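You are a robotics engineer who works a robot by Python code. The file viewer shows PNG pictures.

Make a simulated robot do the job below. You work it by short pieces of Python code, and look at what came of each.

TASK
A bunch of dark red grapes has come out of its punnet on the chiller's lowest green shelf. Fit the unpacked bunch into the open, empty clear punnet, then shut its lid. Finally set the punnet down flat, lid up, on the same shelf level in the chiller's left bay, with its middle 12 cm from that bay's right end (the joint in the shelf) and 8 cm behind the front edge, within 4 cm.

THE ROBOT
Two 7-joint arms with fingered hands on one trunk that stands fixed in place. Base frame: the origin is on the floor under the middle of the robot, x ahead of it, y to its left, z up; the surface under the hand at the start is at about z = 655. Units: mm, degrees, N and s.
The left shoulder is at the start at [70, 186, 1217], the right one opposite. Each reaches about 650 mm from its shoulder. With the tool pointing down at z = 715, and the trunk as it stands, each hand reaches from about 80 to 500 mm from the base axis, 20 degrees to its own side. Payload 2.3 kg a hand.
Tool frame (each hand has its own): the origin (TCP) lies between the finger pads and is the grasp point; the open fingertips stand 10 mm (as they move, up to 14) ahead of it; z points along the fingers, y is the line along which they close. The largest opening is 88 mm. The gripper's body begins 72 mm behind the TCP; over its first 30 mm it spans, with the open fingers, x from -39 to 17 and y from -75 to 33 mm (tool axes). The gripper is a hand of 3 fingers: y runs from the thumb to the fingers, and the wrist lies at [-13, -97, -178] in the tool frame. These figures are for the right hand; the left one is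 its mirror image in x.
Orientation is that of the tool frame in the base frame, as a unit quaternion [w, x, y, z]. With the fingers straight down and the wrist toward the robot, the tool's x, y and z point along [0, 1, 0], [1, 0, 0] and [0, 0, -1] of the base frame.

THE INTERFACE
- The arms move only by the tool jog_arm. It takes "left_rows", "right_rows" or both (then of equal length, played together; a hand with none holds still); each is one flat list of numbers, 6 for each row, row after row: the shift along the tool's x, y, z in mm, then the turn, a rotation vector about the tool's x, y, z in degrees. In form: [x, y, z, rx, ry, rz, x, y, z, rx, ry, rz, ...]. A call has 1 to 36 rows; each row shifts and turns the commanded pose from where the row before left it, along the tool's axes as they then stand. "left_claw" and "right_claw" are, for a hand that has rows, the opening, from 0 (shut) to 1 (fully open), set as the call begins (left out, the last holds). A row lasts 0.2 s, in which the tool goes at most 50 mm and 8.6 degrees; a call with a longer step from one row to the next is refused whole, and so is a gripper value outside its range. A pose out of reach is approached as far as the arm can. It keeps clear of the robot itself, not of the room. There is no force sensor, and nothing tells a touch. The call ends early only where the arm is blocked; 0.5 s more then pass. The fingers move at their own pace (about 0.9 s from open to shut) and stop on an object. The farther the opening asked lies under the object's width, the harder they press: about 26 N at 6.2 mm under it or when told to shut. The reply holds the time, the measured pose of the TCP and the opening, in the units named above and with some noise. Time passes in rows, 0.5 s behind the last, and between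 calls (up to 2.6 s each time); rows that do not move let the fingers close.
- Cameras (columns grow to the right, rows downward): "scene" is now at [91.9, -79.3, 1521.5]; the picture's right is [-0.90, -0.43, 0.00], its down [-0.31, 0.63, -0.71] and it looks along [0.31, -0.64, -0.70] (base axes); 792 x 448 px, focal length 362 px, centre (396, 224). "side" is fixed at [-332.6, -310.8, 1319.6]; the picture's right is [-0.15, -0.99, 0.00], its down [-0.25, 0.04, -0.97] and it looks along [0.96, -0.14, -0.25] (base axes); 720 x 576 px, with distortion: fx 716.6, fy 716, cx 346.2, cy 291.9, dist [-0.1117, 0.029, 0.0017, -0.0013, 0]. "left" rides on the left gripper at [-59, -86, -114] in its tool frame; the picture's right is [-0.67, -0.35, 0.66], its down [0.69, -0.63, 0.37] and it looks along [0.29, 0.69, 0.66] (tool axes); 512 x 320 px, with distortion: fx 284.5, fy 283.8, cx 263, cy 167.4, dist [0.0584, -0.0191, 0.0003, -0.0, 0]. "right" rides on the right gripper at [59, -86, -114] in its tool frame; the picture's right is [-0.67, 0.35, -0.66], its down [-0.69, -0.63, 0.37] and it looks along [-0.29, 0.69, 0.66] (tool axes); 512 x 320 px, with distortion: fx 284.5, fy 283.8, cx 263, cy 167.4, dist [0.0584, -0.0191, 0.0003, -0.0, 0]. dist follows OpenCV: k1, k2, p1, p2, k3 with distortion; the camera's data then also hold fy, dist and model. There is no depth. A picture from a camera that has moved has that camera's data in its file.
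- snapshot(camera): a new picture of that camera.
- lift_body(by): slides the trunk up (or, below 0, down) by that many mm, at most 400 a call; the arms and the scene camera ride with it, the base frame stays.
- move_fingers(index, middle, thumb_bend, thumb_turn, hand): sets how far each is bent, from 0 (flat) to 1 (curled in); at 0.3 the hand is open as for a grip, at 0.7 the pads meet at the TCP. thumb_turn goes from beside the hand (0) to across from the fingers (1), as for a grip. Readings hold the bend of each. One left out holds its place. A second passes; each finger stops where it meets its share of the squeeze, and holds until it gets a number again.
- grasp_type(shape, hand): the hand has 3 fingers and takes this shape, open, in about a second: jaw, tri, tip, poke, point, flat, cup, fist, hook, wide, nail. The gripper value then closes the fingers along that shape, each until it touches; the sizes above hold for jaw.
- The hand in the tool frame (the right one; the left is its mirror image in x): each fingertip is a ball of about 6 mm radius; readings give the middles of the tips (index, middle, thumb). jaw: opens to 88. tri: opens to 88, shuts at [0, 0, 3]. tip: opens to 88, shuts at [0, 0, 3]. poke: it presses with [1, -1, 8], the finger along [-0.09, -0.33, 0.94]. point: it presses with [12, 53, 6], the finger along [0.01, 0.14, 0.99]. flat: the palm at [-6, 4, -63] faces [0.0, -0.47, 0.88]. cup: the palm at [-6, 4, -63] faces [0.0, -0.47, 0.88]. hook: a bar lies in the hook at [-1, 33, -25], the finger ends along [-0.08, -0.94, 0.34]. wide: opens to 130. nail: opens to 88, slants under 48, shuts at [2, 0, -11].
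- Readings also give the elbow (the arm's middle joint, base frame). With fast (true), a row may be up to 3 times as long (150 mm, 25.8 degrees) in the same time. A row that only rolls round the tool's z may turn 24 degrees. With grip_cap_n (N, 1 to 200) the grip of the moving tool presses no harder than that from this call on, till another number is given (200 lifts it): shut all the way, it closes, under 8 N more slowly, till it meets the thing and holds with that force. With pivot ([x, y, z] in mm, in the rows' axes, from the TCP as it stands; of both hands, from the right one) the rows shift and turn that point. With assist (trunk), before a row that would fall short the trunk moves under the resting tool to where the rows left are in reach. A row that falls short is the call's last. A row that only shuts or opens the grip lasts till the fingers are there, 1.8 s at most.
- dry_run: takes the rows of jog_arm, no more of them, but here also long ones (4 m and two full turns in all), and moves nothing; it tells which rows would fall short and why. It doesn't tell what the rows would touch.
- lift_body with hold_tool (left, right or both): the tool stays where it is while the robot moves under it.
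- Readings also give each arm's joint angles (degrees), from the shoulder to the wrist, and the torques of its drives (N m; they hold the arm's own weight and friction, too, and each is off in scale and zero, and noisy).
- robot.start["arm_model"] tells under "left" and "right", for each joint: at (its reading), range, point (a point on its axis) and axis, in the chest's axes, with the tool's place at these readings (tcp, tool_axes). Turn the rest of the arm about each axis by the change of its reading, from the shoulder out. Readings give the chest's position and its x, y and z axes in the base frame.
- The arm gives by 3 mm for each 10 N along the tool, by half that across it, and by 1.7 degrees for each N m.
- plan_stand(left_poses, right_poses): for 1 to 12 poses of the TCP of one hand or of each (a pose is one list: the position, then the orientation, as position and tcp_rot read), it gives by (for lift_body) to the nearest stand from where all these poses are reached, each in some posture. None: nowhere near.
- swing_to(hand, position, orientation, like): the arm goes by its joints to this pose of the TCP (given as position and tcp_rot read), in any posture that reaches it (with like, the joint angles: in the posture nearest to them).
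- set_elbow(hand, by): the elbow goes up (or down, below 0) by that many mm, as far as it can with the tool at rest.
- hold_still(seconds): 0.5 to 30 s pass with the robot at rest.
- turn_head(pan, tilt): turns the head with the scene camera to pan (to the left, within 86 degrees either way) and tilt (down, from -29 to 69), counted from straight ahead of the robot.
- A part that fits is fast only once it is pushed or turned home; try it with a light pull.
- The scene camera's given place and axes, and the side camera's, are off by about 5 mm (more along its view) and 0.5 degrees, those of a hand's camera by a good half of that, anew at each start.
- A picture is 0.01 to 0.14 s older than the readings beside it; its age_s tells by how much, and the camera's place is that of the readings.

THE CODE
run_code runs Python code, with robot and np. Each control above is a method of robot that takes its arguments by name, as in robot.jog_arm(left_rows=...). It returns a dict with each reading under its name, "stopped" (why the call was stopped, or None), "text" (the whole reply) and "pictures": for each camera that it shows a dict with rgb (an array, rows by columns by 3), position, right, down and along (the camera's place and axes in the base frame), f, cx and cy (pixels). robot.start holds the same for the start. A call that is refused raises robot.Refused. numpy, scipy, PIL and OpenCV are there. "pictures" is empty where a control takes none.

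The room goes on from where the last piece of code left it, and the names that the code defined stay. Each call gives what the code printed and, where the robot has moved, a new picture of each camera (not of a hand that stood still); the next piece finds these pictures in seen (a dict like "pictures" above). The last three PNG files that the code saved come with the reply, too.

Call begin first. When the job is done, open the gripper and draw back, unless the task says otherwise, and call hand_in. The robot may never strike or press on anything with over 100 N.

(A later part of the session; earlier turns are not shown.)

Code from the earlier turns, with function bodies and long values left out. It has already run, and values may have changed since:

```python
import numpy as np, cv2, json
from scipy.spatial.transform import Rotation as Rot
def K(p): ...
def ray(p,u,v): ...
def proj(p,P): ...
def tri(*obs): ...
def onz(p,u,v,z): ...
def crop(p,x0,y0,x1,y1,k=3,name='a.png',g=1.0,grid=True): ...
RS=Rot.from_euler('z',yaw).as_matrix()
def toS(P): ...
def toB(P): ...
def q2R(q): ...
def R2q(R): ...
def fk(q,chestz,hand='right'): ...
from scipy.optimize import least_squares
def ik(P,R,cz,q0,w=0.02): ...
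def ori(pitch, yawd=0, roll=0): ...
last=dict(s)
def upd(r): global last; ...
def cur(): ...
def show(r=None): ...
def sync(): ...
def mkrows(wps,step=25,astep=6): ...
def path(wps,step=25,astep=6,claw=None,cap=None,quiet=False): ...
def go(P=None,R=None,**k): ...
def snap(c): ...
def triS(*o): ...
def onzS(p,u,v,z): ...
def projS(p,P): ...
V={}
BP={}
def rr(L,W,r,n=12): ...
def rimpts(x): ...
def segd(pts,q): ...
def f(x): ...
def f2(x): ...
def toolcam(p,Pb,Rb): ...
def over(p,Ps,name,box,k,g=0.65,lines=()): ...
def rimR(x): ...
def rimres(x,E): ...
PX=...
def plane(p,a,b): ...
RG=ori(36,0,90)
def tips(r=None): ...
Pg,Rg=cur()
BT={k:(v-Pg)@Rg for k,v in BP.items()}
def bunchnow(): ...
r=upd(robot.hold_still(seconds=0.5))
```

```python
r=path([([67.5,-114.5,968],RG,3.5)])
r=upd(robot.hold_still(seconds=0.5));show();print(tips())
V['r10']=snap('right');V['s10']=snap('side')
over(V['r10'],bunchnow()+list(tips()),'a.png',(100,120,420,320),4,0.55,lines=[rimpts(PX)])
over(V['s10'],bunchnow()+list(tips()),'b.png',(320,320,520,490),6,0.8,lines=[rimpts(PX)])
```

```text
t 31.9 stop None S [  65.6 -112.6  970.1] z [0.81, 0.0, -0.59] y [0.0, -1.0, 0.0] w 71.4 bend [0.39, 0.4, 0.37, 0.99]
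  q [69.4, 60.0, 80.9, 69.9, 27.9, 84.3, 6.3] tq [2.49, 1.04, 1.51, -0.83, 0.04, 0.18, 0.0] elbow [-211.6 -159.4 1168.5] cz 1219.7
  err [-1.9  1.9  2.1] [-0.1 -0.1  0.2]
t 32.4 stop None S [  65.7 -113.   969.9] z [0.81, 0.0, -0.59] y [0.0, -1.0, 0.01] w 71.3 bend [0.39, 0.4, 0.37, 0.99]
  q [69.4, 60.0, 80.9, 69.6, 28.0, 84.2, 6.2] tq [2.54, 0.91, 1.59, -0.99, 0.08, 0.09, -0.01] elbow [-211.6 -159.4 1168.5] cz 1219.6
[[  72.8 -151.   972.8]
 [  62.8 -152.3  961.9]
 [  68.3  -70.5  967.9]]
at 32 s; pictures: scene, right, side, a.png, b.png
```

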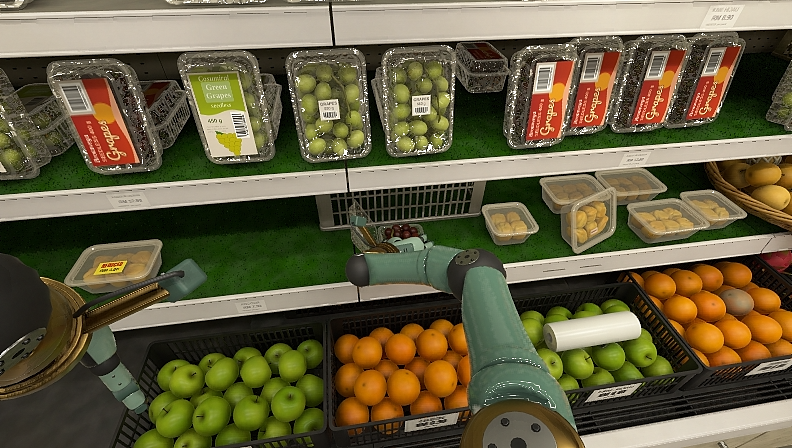

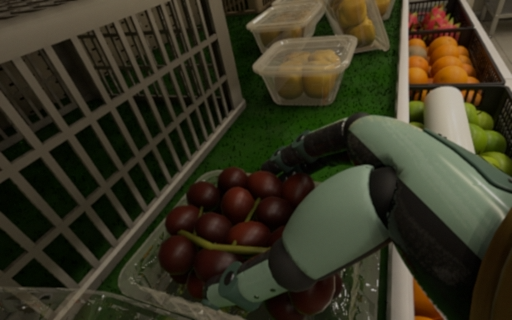

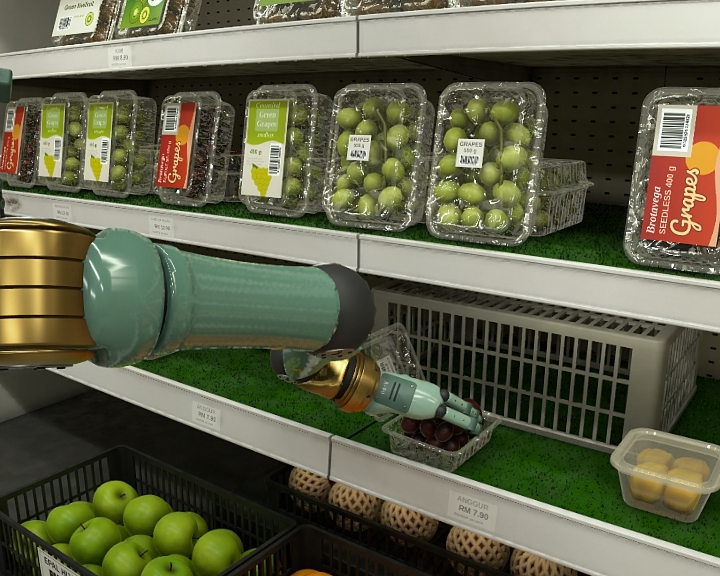

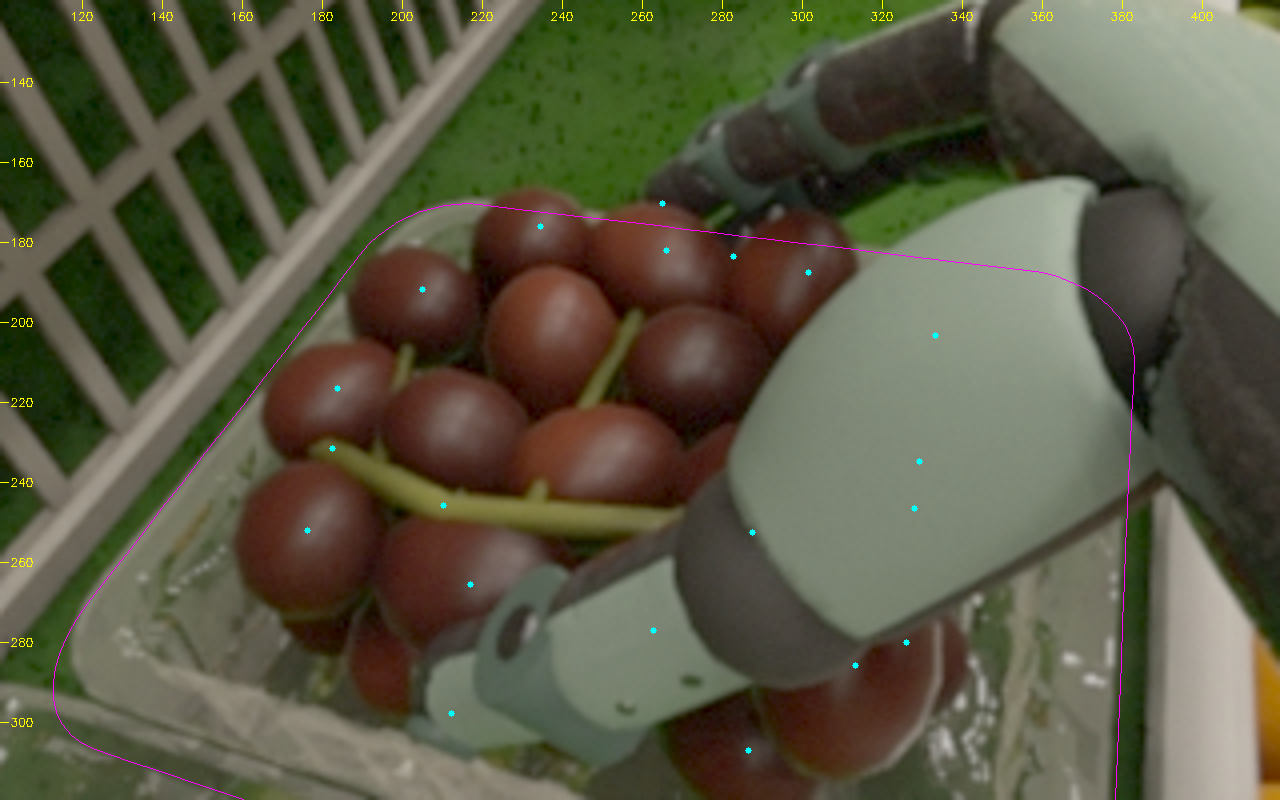

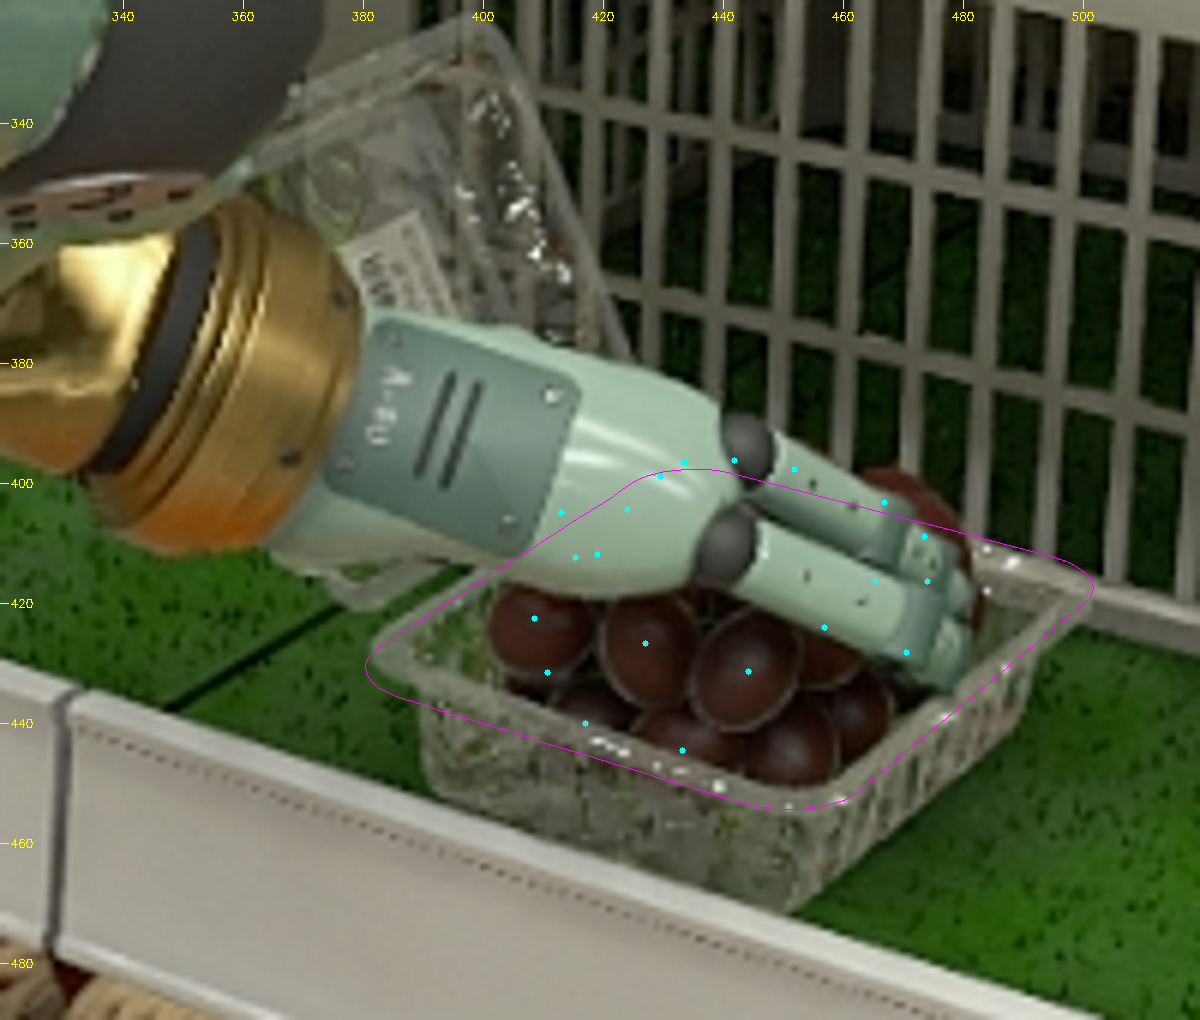

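```python
r=path([([68,-114.5,972],RG,2)])
V['s11']=snap('side')
r=upd(robot.jog_arm(right_rows=[0]*6,right_claw=0.95));show()
r=upd(robot.hold_still(seconds=0.7));show();print(tips())
V['r12']=snap('right');V['s12']=snap('side')
over(V['s11'],[],'c.png',(320,320,520,490),5,0.8,lines=[rimpts(PX)])
over(V['r12'],bunchnow()+list(tips()),'a.png',(100,120,420,320),4,0.55,lines=[rimpts(PX)])
over(V['s12'],bunchnow()+list(tips()),'b.png',(320,320,520,490),5,0.8,lines=[rimpts(PX)])
```

```text
t 33.5 stop None S [  68.4 -113.   971.3] z [0.81, -0.0, -0.59] y [-0.0, -1.0, 0.0] w 70.8 bend [0.39, 0.4, 0.37, 0.98]
  q [69.9, 60.2, 80.9, 70.1, 28.1, 84.6, 5.9] tq [3.65, 1.76, 2.18, -0.69, -0.43, 0.58, 0.08] elbow [-211.3 -160.1 1167.8] cz 1218.0
  err [ 0.4  1.5 -0.7] [-0.  0. -0.]
t 34.6 stop None S [  69.  -111.5  971.7] z [0.81, 0.0, -0.59] y [0.0, -1.0, -0.0] w 80.2 bend [0.34, 0.31, 0.36, 0.98]
  q [69.9, 60.3, 81.0, 70.1, 28.1, 84.5, 5.9] tq [2.84, 1.84, 1.62, -0.68, -0.12, 0.57, -0.01] elbow [-211.3 -160.1 1167.8] cz 1219.4
t 35.3 stop None S [  68.9 -112.2  971.7] z [0.81, -0.0, -0.59] y [-0.0, -1.0, 0.0] w 80.3 bend [0.33, 0.3, 0.36, 0.98]
  q [69.9, 60.4, 80.9, 70.2, 28.1, 84.5, 5.9] tq [2.93, 1.08, 1.69, -0.95, -0.14, 0.3, -0.05] elbow [-210.6 -160.  1170.3] cz 1219.4
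[[  74.2 -158.1  974.5]
 [  65.5 -161.9  963.2]
 [  70.4  -63.9  970.6]]
at 35 s; pictures: scene, right, side, c.png, a.png, b.png
```

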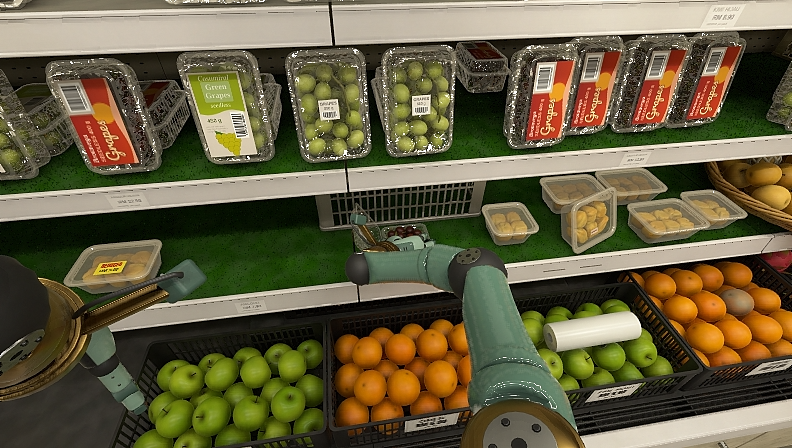

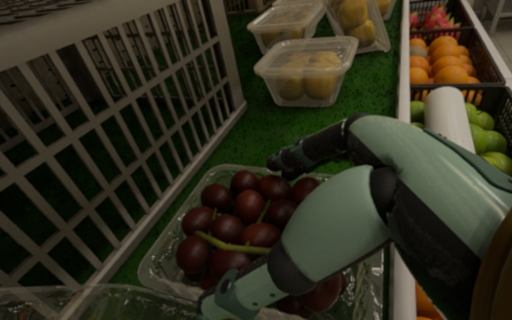

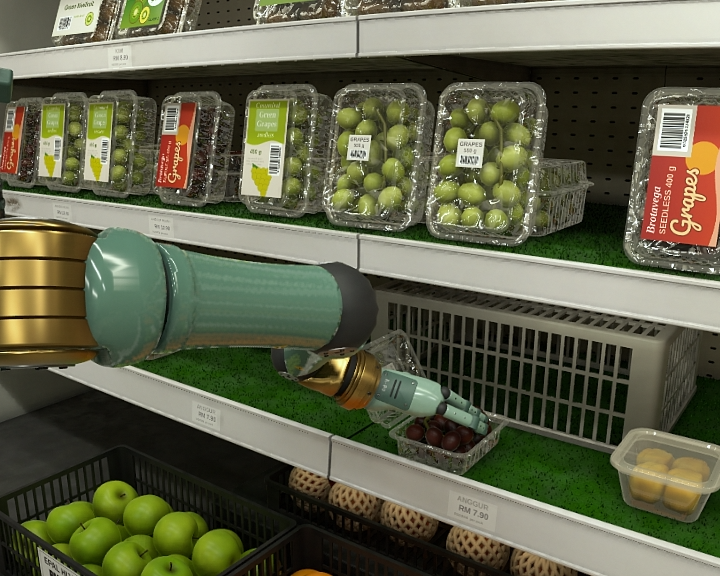

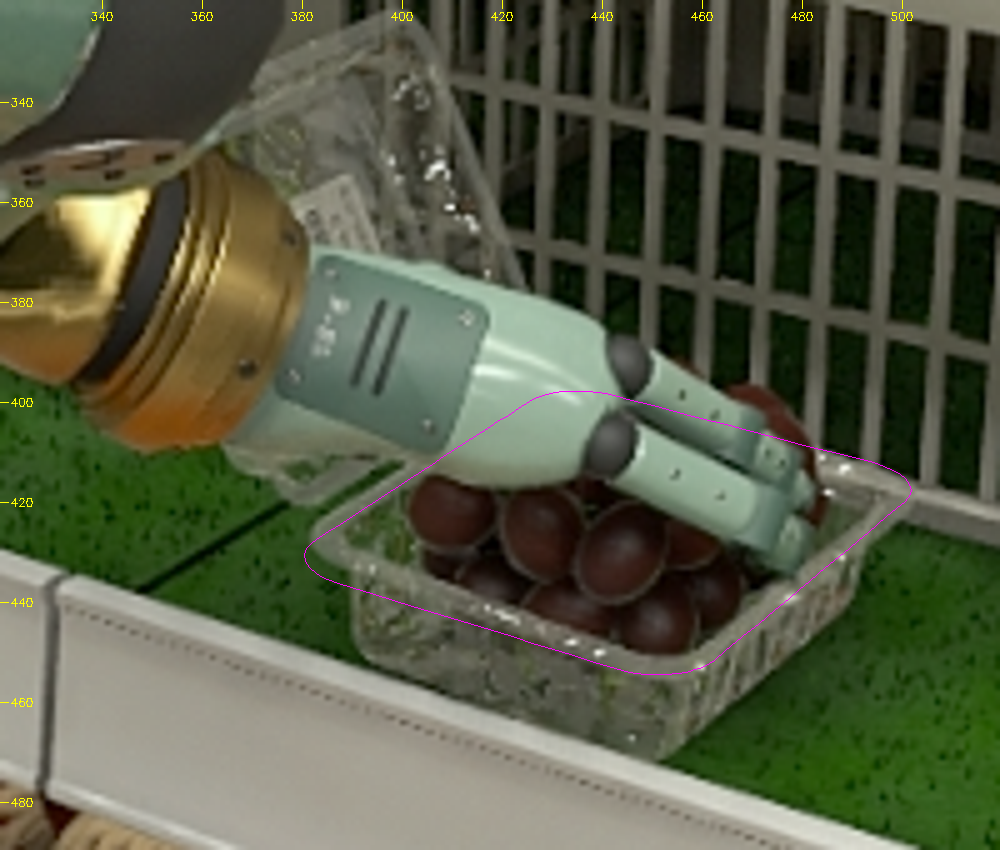

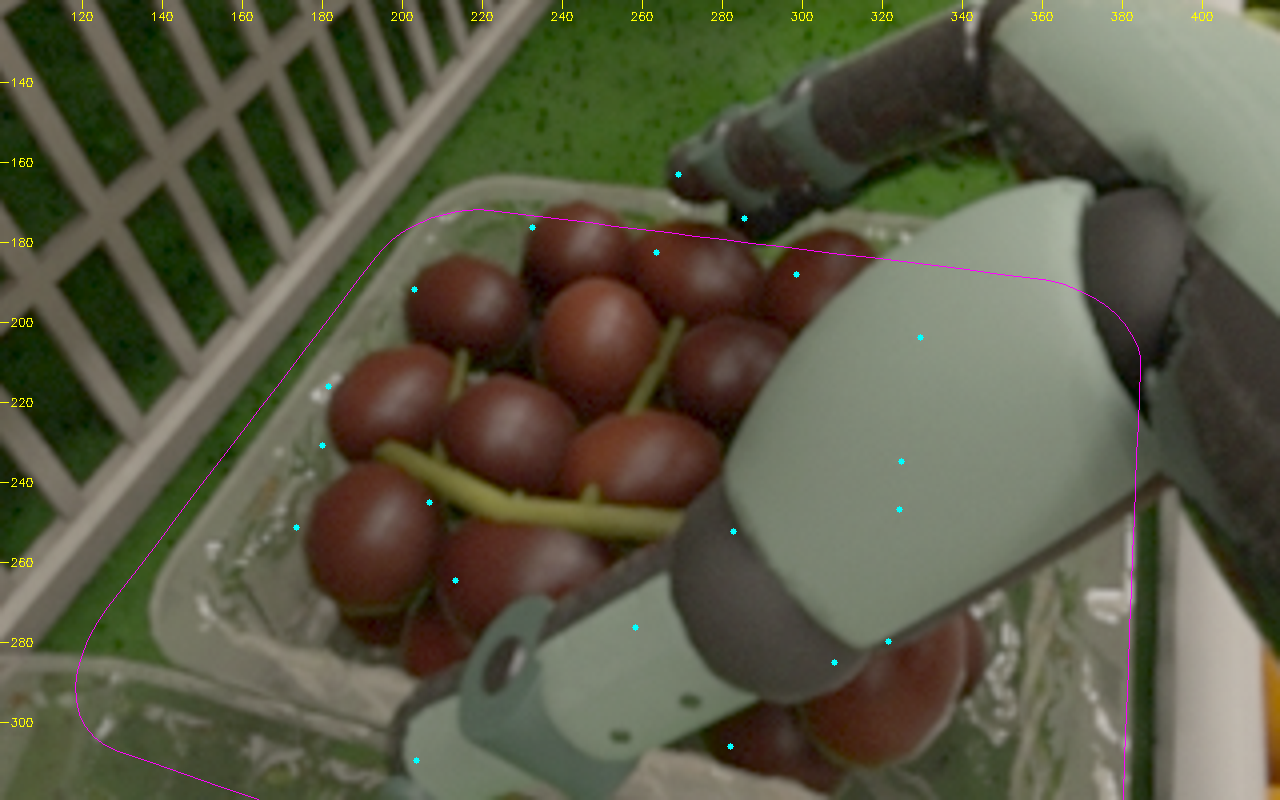

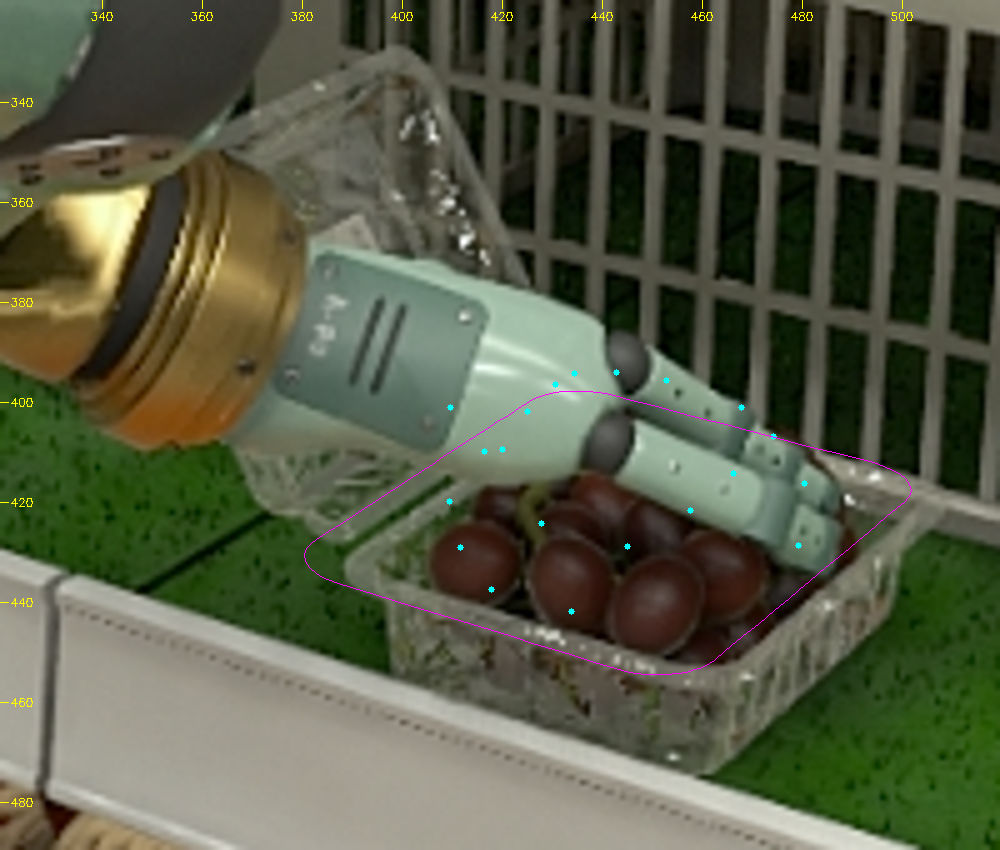

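```python
r=path([([66,-116,984],RG,5),([55,-124,1000],RG,8),([-30,-128,1025],RG,15)],quiet=True)
r=go([-45,-150,1035],ori(45,22,90))
r=upd(robot.hold_still(seconds=0.5))
V['r13']=snap('right');V['s13']=snap('side')
r=go([-45,-60,1035],ori(45,15,90))
r=upd(robot.hold_still(seconds=0.5))
V['r14']=snap('right');V['s14']=snap('side');V['sc14']=snap('scene')
crop(V['r13'],0,120,290,320,4,'a.png',0.6)
crop(V['r14'],0,100,310,300,4,'b.png',0.6)
crop(V['s14'],320,320,520,490,6,'c.png',0.8)
```

```text
err [ 0.7 -0.3  1.2] [ 0.1 -0.   0. ]
t 40.1 stop None S [ -45.6 -150.6 1033.2] z [0.65, 0.27, -0.71] y [0.38, -0.93, -0.0] w 79.6 bend [0.32, 0.32, 0.36, 0.98]
  q [77.8, 102.6, 81.0, 129.4, 23.6, 87.0, -11.4] tq [0.8, 0.98, 2.6, -0.44, -0.33, 0.16, -0.01] elbow [-288.9 -296.8 1222.8] cz 1218.8
  err [-0.6 -0.6 -1.8] [0.  0.1 0.1]
t 41.9 stop None S [ -45.5  -58.4 1035.1] z [0.68, 0.18, -0.71] y [0.26, -0.97, -0.0] w 79.6 bend [0.32, 0.32, 0.36, 0.98]
  q [80.2, 74.5, 84.8, 119.9, 33.4, 109.9, -0.6] tq [2.24, 0.67, 2.51, -0.1, -0.36, 0.24, -0.03] elbow [-219.9 -210.5 1199.4] cz 1214.5
  err [-0.5  1.6  0.1] [0.  0.  0.1]
at 42 s; pictures: scene, right, side, a.png, b.png, c.png
```

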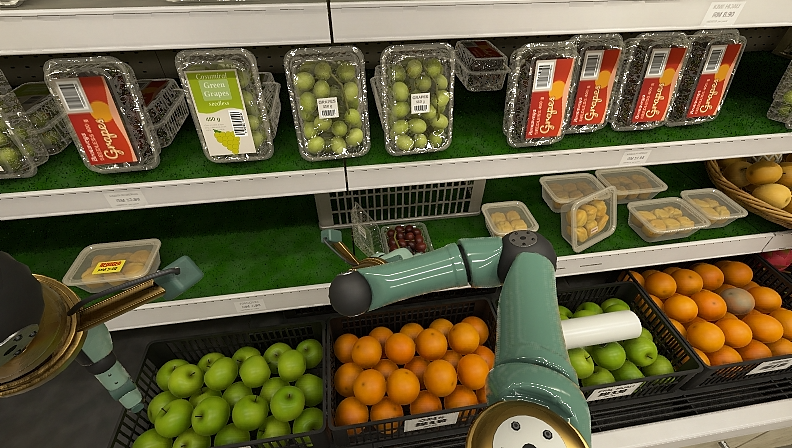

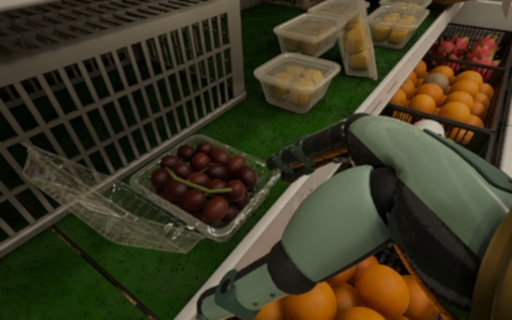

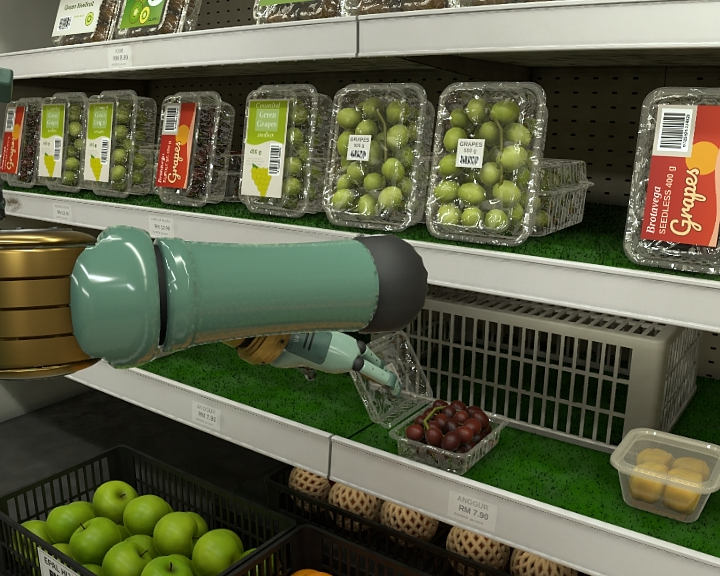

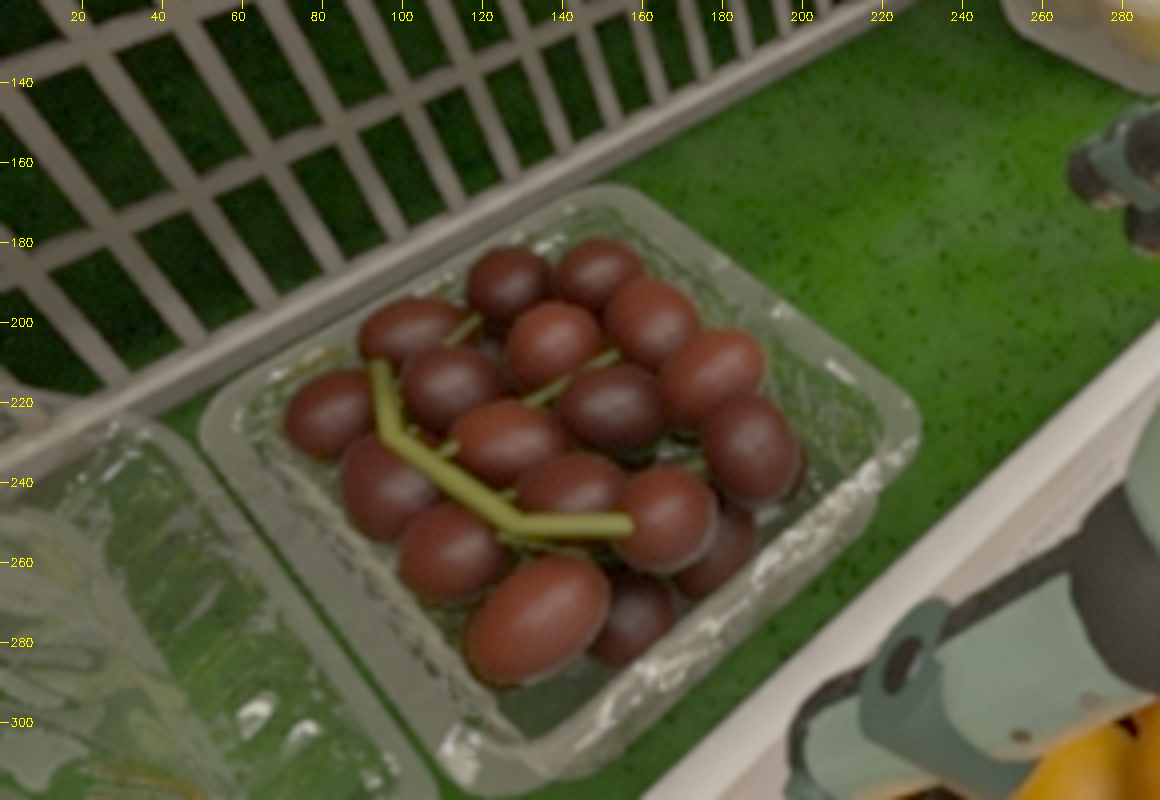

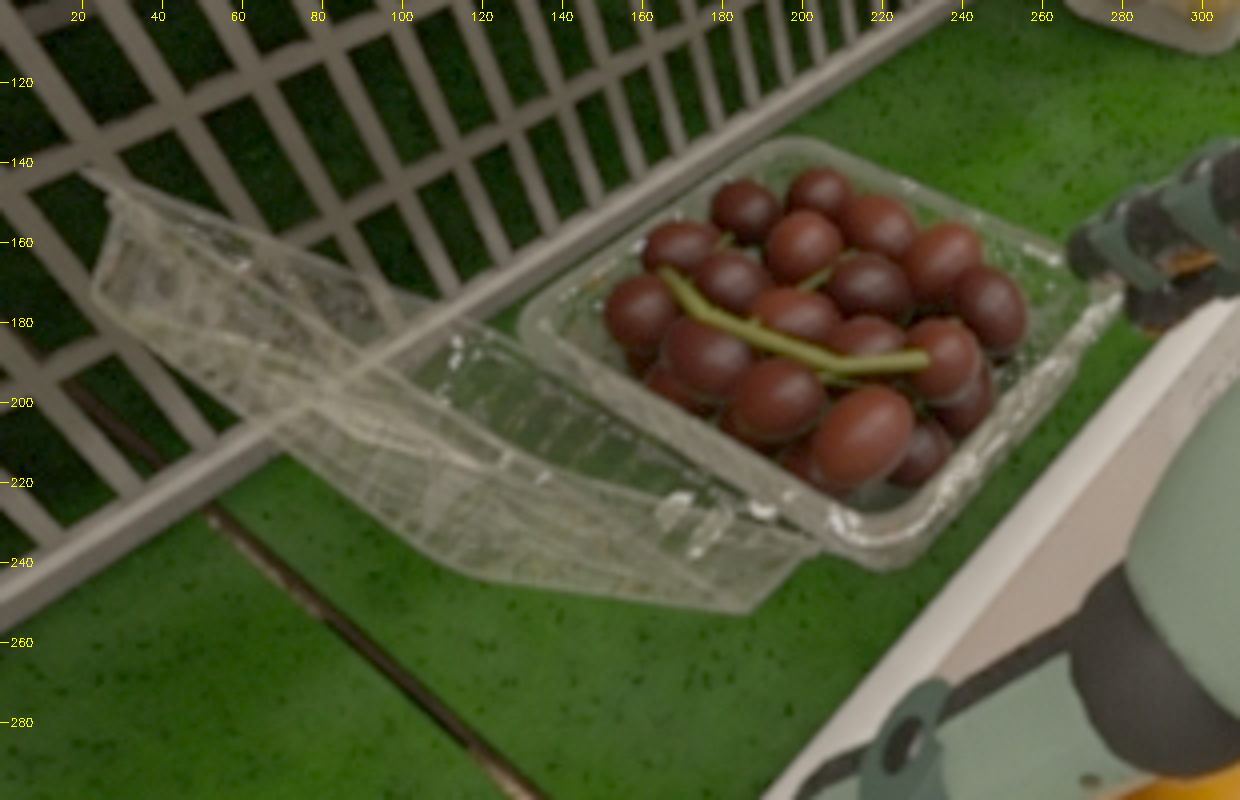

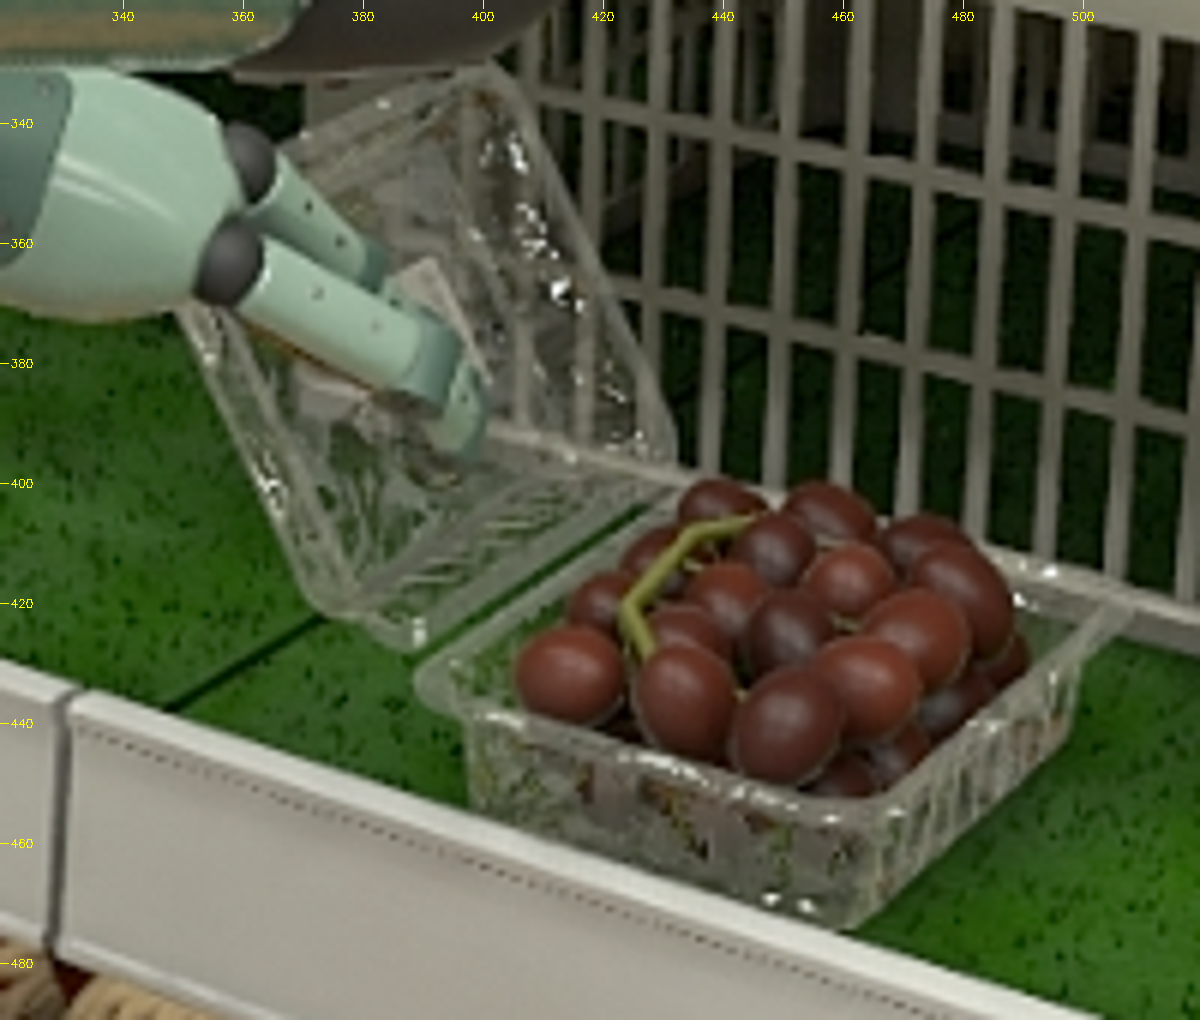

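```python
b2={'A':((134,274.5),(215,209),(414.5,432)),'B':((112.5,257.5),(193,199),(421,421)),'D':((82,223),(159.5,177),(439,404.5)),'E':((102,202),(169,161),(457,406)),'G':((149.5,188),(204,148),(479,419)),
'H':((162.5,200),(219,156),(472,426)),'I':((177.5,213.5),(235,164),(464,434)),'J':((187,232),(246.5,177),(450.5,440.5)),'K':((165.5,249),(235.5,189.5),(433.5,436))}
for k,(a,b,c) in b2.items():
    X,e=triS((V['r13'],*a),(V['r14'],*b),(V['s14'],*c));print(k,X,X-BP[k],e)
E3=[(V['r13'],[(55,217),(80,202),(140,168),(152,165.5),(170,174),(200,197),(224,215),(229.5,226),(224,237),(49.5,228),(54,240),(80,271),(110,312),(122,318)]),
(V['r14'],[(134,172),(160,156),(190,135.5),(199,133.5),(220,142),(250,156),(279,174),(129,180),(134,189),(160,206),(200,232),(213,239),(250,210)]),
(V['s14'],[(388.5,434),(392,428.5),(415,413),(508,419),(490,437),(466,455),(458,456.5),(420,445),(395,438.5),(490,412.5)])]
res=least_squares(rimres,[68,-122,955,0,0,128,103,14],loss='soft_l1',args=(E3,));P2=res.x;print(P2,res.fun)
def lidpts(x,ang,gap=1.5,hd=22):
    # outline of lid flange and dome top at opening angle ang
    R=rimR(x);hinge=np.array([0,x[6]/2+gap,0])
    Rl=Rot.from_euler('x',-ang,degrees=True).as_matrix()
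    a=rr(x[5],x[6],x[7]);b=rr(x[5]-22,x[6]-22,9)+[0,0,hd]
    return [((p-hinge)@Rl.T+hinge)@R.T+x[:3] for p in(a,b)]
L=[rimpts(P2)]+lidpts(P2,122)
over(V['r14'],[],'a.png',(0,100,310,300),4,0.6,lines=L)
over(V['s14'],[],'b.png',(320,320,520,490),6,0.8,lines=L)
over(V['sc14'],[],'c.png',(330,180,450,280),8,0.8,lines=L)
```

```text
A [ 29.3 -97.7 954.2] [-36.8 114.    1.3] [0.9, 0.6, 0.4]
B [ 51.3 -93.  958.4] [-36.3 114.5   1.7] [1.5, 1.1, 0.6]
D [ 95.1 -91.7 964. ] [-36.7 114.3   2.4] [1.1, 0.7, 0.5]
E [ 104.4 -112.3  964.8] [-36.7 114.3   2.8] [1.3, 1.0, 0.8]
G [  90.9 -149.5  963.1] [-36.3 114.1   1.5] [1.1, 1.4, 1.2]
H [  70.7 -150.4  961.4] [-35.8 113.8   1.7] [0.6, 0.7, 0.4]
I [  49.3 -151.2  959.7] [-35.3 113.8   1.3] [0.5, 0.7, 0.3]
J [  29.1 -145.2  957.4] [-36.6 114.3   2.2] [1.0, 0.8, 0.3]
K [  27.1 -124.5  958.1] [-36.8 113.5   2.6] [0.6, 0.3, 0.4]
[  66.4 -124.3  955.4    1.2    0.1  128.4  105.7   16.5] [-0.7 -0.6  0.5  0.5  1.1  0.9  1.1  0.9  0.  -1.5 -0.5 -2.3 -2.7 -0.8  1.5 -0.1  0.8  1.  -1.  -2.2 -1.2  0.4  0.2  1.   1.9  3.6  0.2  0.8  0.1
  0.5 -1.4 -1.8 -2.3  0.1 -0.9  1.3 -1.6]
at 42 s; pictures: a.png, b.png, c.png
```

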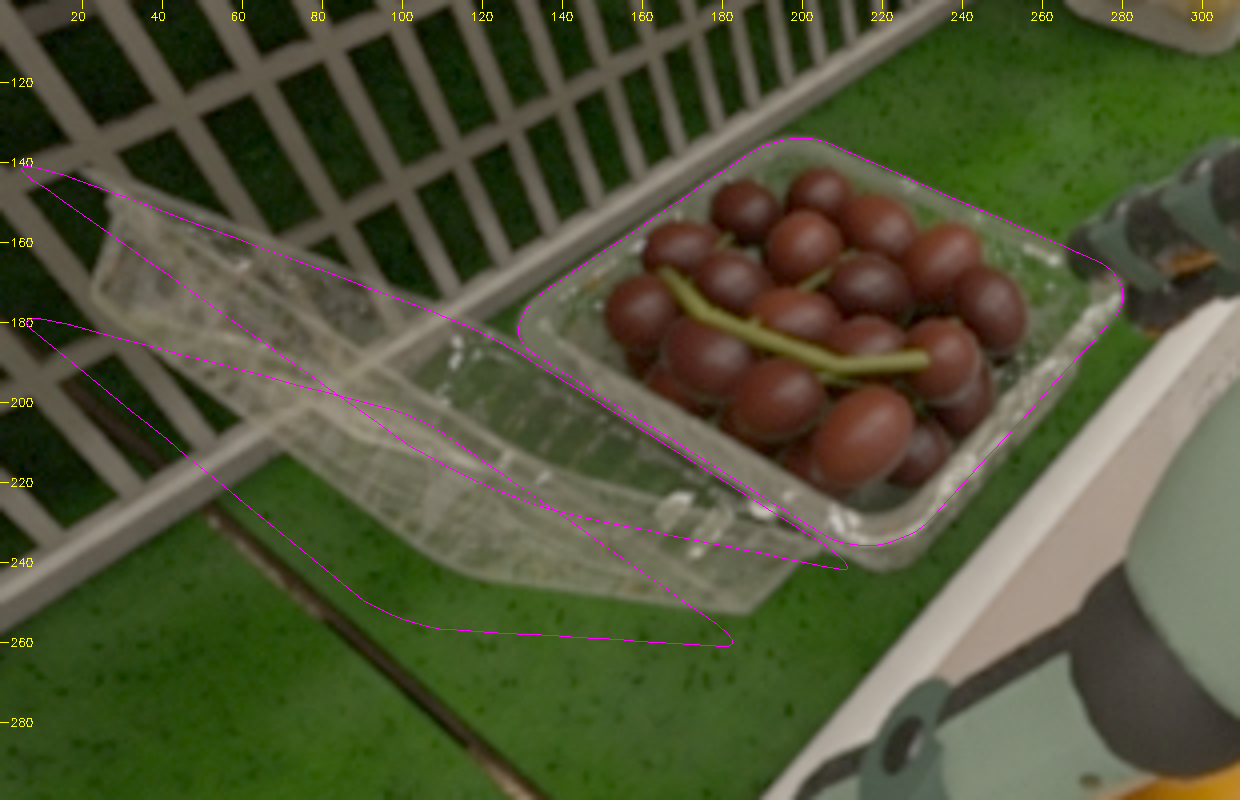

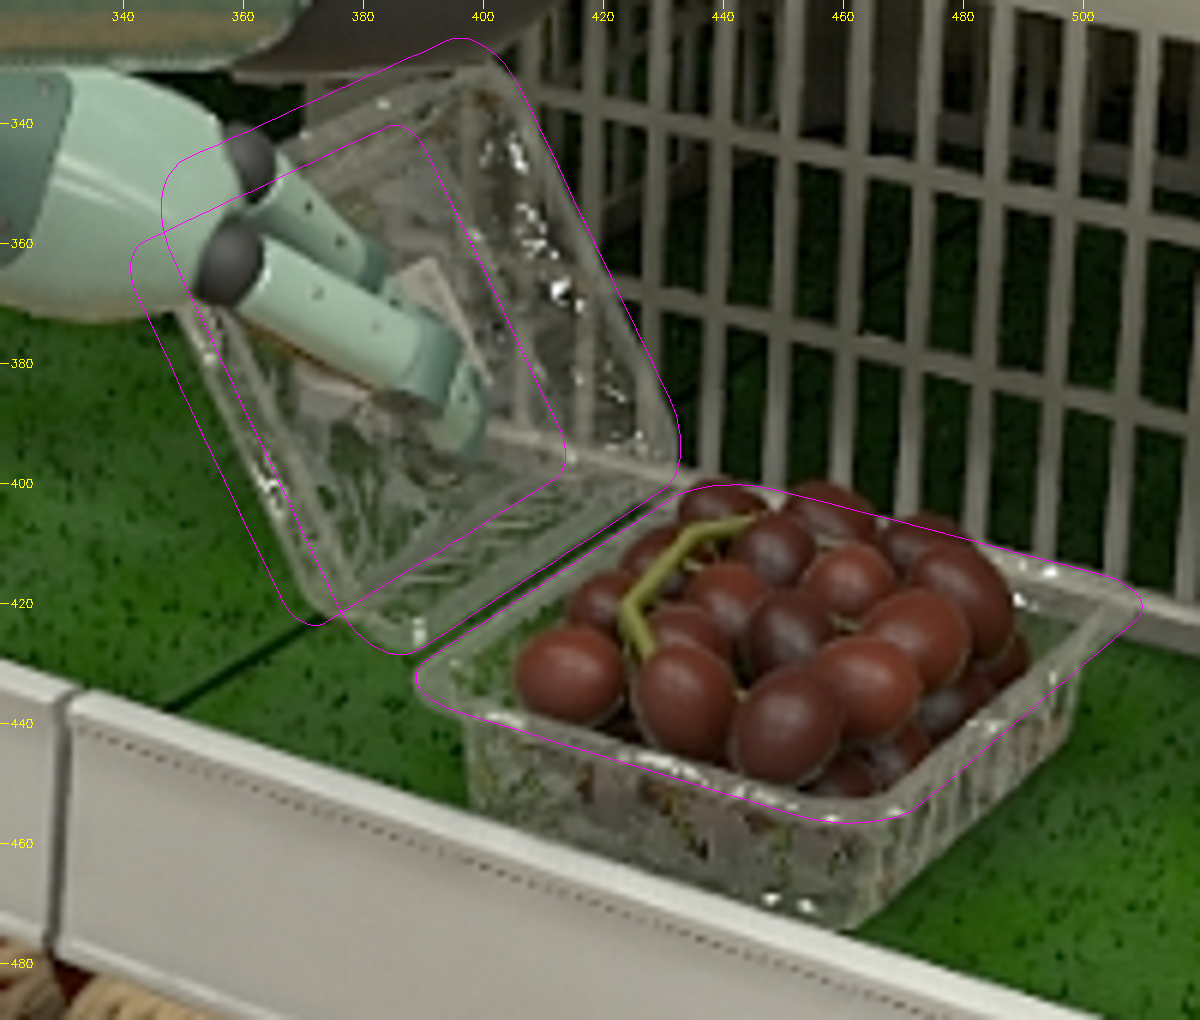

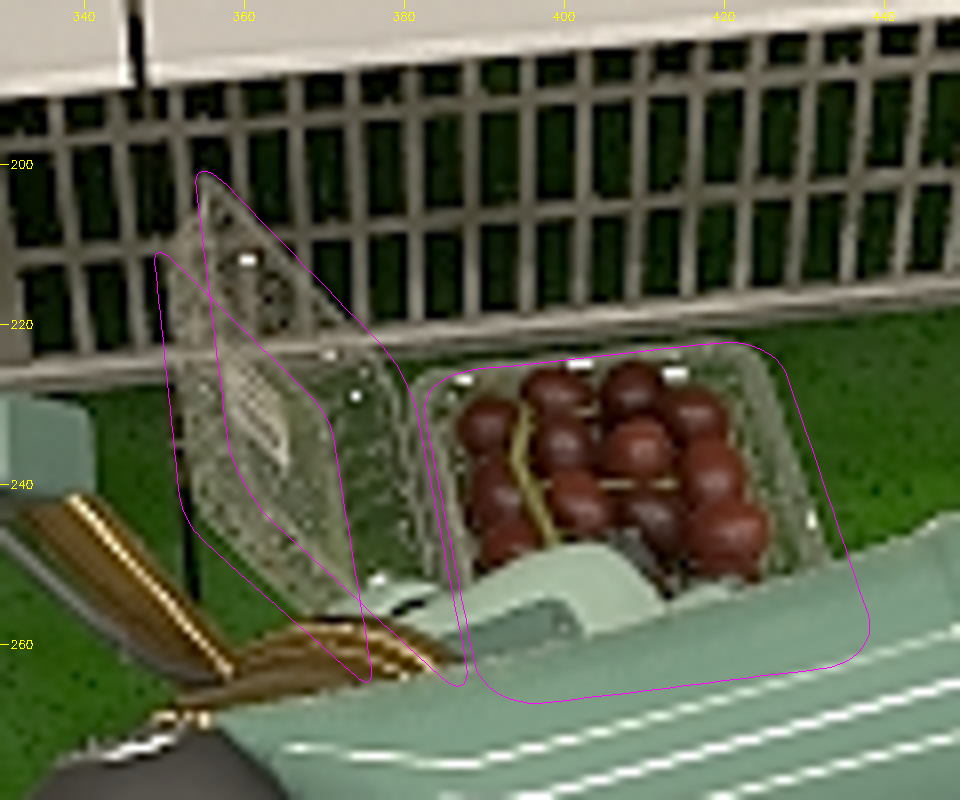

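```python
RP=ori(32,0,0)
rows,_,_=mkrows([([-35,20,1008],RP)])
print(robot.dry_run(right_rows=[float(x) for x in np.concatenate(rows)])['text'])
q0=last['right_joint angles']
for Pt,Rt in (([-35,20,1008],RP),([60,15,1003],RP),([60,-85,1032],RP),([66,-150,985],ori(55,0,0))):
    q,e=ik(toB(Pt),RS@Rt,1215,q0);print(Pt,q,round(e,1),toS(fk(q,1215)[2][3]));q0=q
```

```text
every row is in reach
right fingertips at the last pose, as now bent (base frame): [[468.0, -389.0, 1046.0], [459.0, -400.0, 1047.0], [429.0, -356.0, 967.0]]
[-35, 20, 1008] [ 84.5  51.1  42.3 105.7 -10.  108.8 -40.9] 0.0 [-204.6 -125.2 1182.9]
[60, 15, 1003] [ 83.1  49.2  43.2  77.5  -8.7  83.  -36.4] 0.0 [-205.1 -117.7 1178.7]
[60, -85, 1032] [ 92.9  74.8  39.5  92.7 -24.8  76.9 -38.5] 0.0 [-224.4 -215.2 1200.8]
[66, -150, 985] [ 98.6  89.5  44.6  87.8 -12.6  42.5 -54.6] 0.0 [-254.1 -262.6 1201.2]
at 42 s; pictures: scene, side
```

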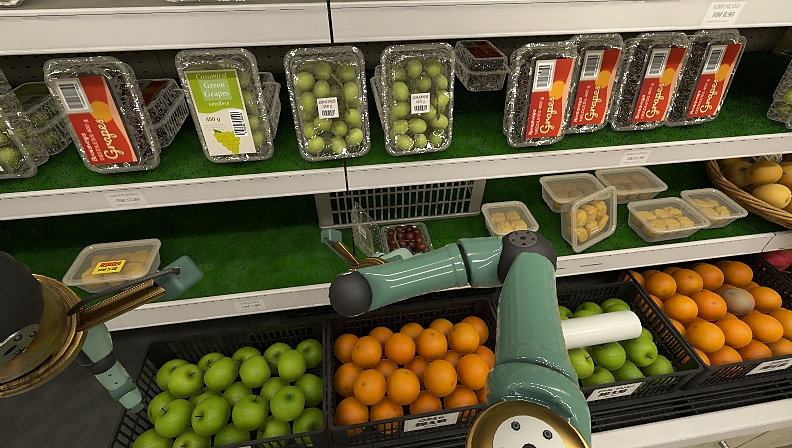

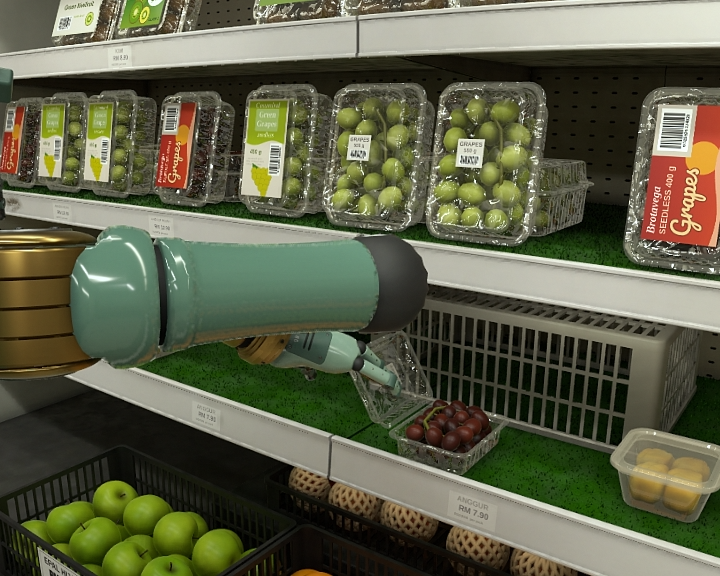

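```python
r=upd(robot.grasp_type(shape='poke',hand='right'));print(r['right_fingertips'],r['right_bend'])
r=path([([-35,28,1008],RP)],cap=200);print(tips(),r['right_fingertips'],r['right_shape'])
r=upd(robot.hold_still(seconds=0.5))
V['r15']=snap('right');V['s15']=snap('side')
over(V['r15'],list(tips()),'a.png',(0,0,512,320),2,0.6,lines=[])
```

```text
[[1.7, 4.3, 3.5], [-8.1, -3.1, -35.1], [8.8, 0.6, -33.2]] [0.69, 0.9, 1.0, 0.96]
t 47.2 stop None S [ -35.8   28.3 1008.2] z [0.85, 0.0, -0.53] y [0.53, 0.0, 0.85] w 0.2 bend [0.71, 0.93, 1.0, 1.0]
  q [78.8, 52.2, 50.3, 105.7, -13.9, 109.3, -45.7] tq [3.31, 0.61, 1.77, -0.19, -0.35, 0.59, 0.08] elbow [-207.9 -131.5 1177. ] cz 1220.4
  err [-0.8  0.3  0.2] [-0.   0.3  0.2]
[[ -31.7   30.6 1007.1]
 [ -70.7   20.5 1026.9]
 [ -66.6   33.7 1024.2]] [[2.3, 1.3, 4.1], [-7.7, -2.9, -39.5], [5.5, -2.9, -34.6]] poke
at 48 s; pictures: scene, right, side, a.png
```

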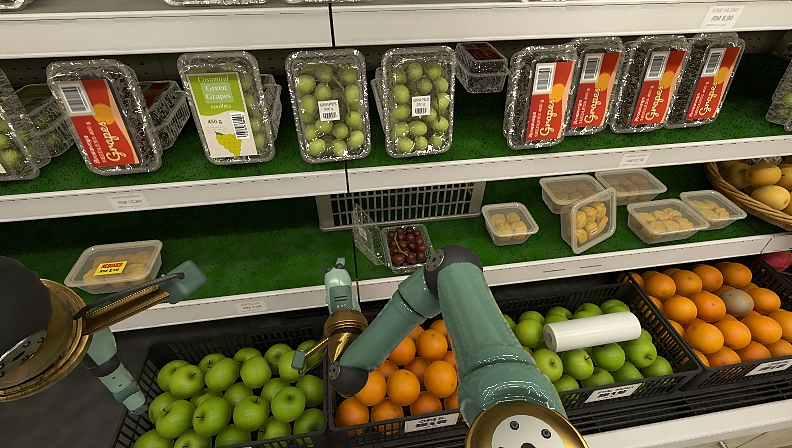

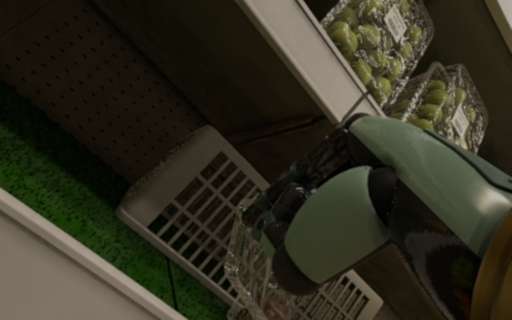

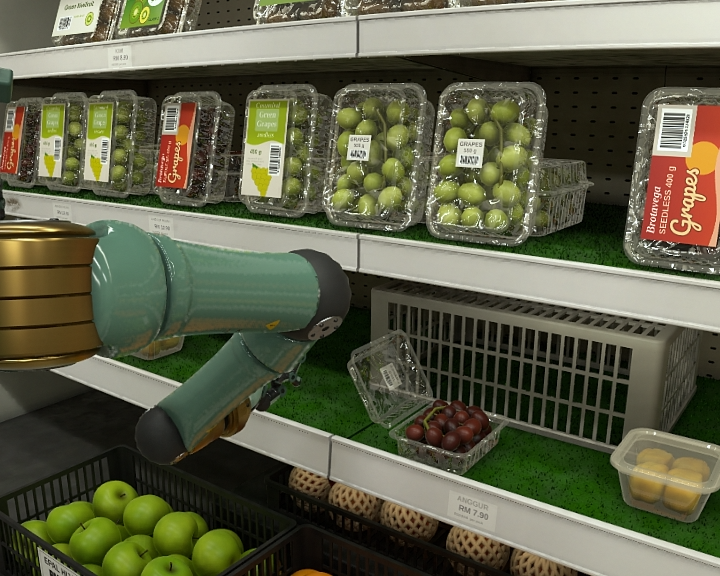

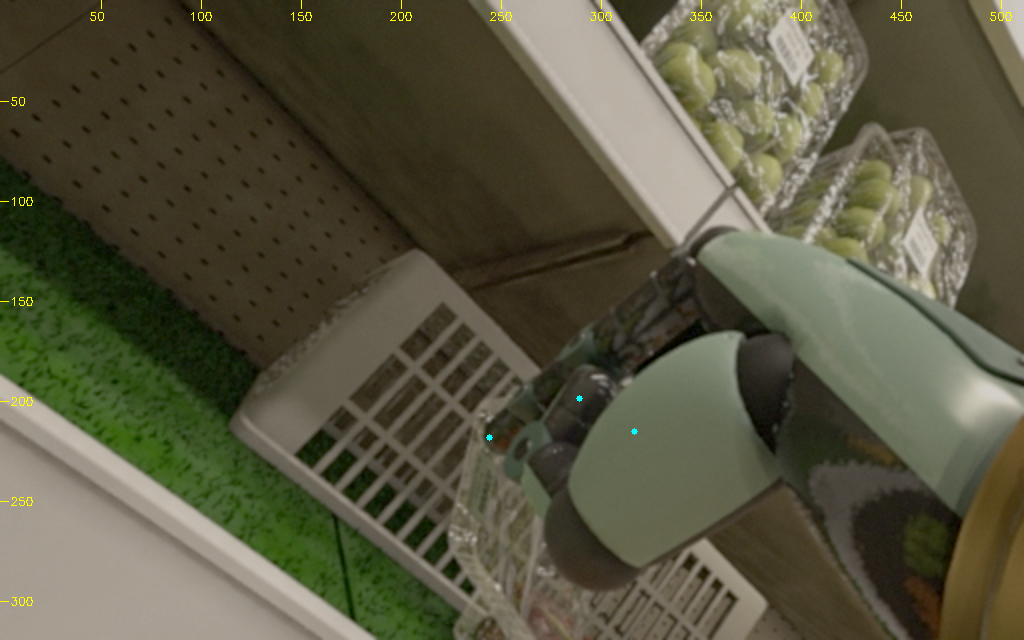

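```python
HY,HZ=-72.,956.
def arc(th,u=70,h=29,X=60):
    t=np.radians(th);return np.array([X,HY-u*np.cos(t)+h*np.sin(t),HZ+u*np.sin(t)+h*np.cos(t)])
TIP=np.array([2.3,1.3,4.1])
def tcp_for(tip,R): return np.array(tip)-R@TIP
wps=[([58,24,1003],ori(35,0,0),15)]
for th in (128,120,110,100,90,80,70,60):
    R=ori(35,0,0);wps.append((tcp_for(arc(th),R),R,7))
r=path(wps);print(tips())
r=upd(robot.hold_still(seconds=0.5))
V['r16']=snap('right');V['s16']=snap('side');V['sc16']=snap('scene')
over(V['s16'],list(tips()),'b.png',(320,300,530,490),6,0.8,lines=[rimpts(P2)])
over(V['sc16'],[],'c.png',(330,180,450,290),8,0.8,lines=[rimpts(P2)])
```

```text
t 53.3 stop None S [  55.8  -83.  1031.9] z [0.82, 0.0, -0.58] y [0.58, -0.0, 0.82] w 0.2 bend [0.71, 0.93, 1.0, 1.0]
  q [90.3, 78.7, 46.5, 97.3, -24.3, 74.9, -44.0] tq [2.02, -0.41, 2.47, -0.85, -0.22, 0.63, 0.05] elbow [-231.4 -229.  1202.4] cz 1218.4
  err [-0.1  1.2 -0.5] [0.4 0.2 0.1]
[[  59.9  -80.7 1030.6]
 [  21.9  -90.9 1052.3]
 [  25.9  -77.7 1049.5]]
at 54 s; pictures: scene, right, side, b.png, c.png
```

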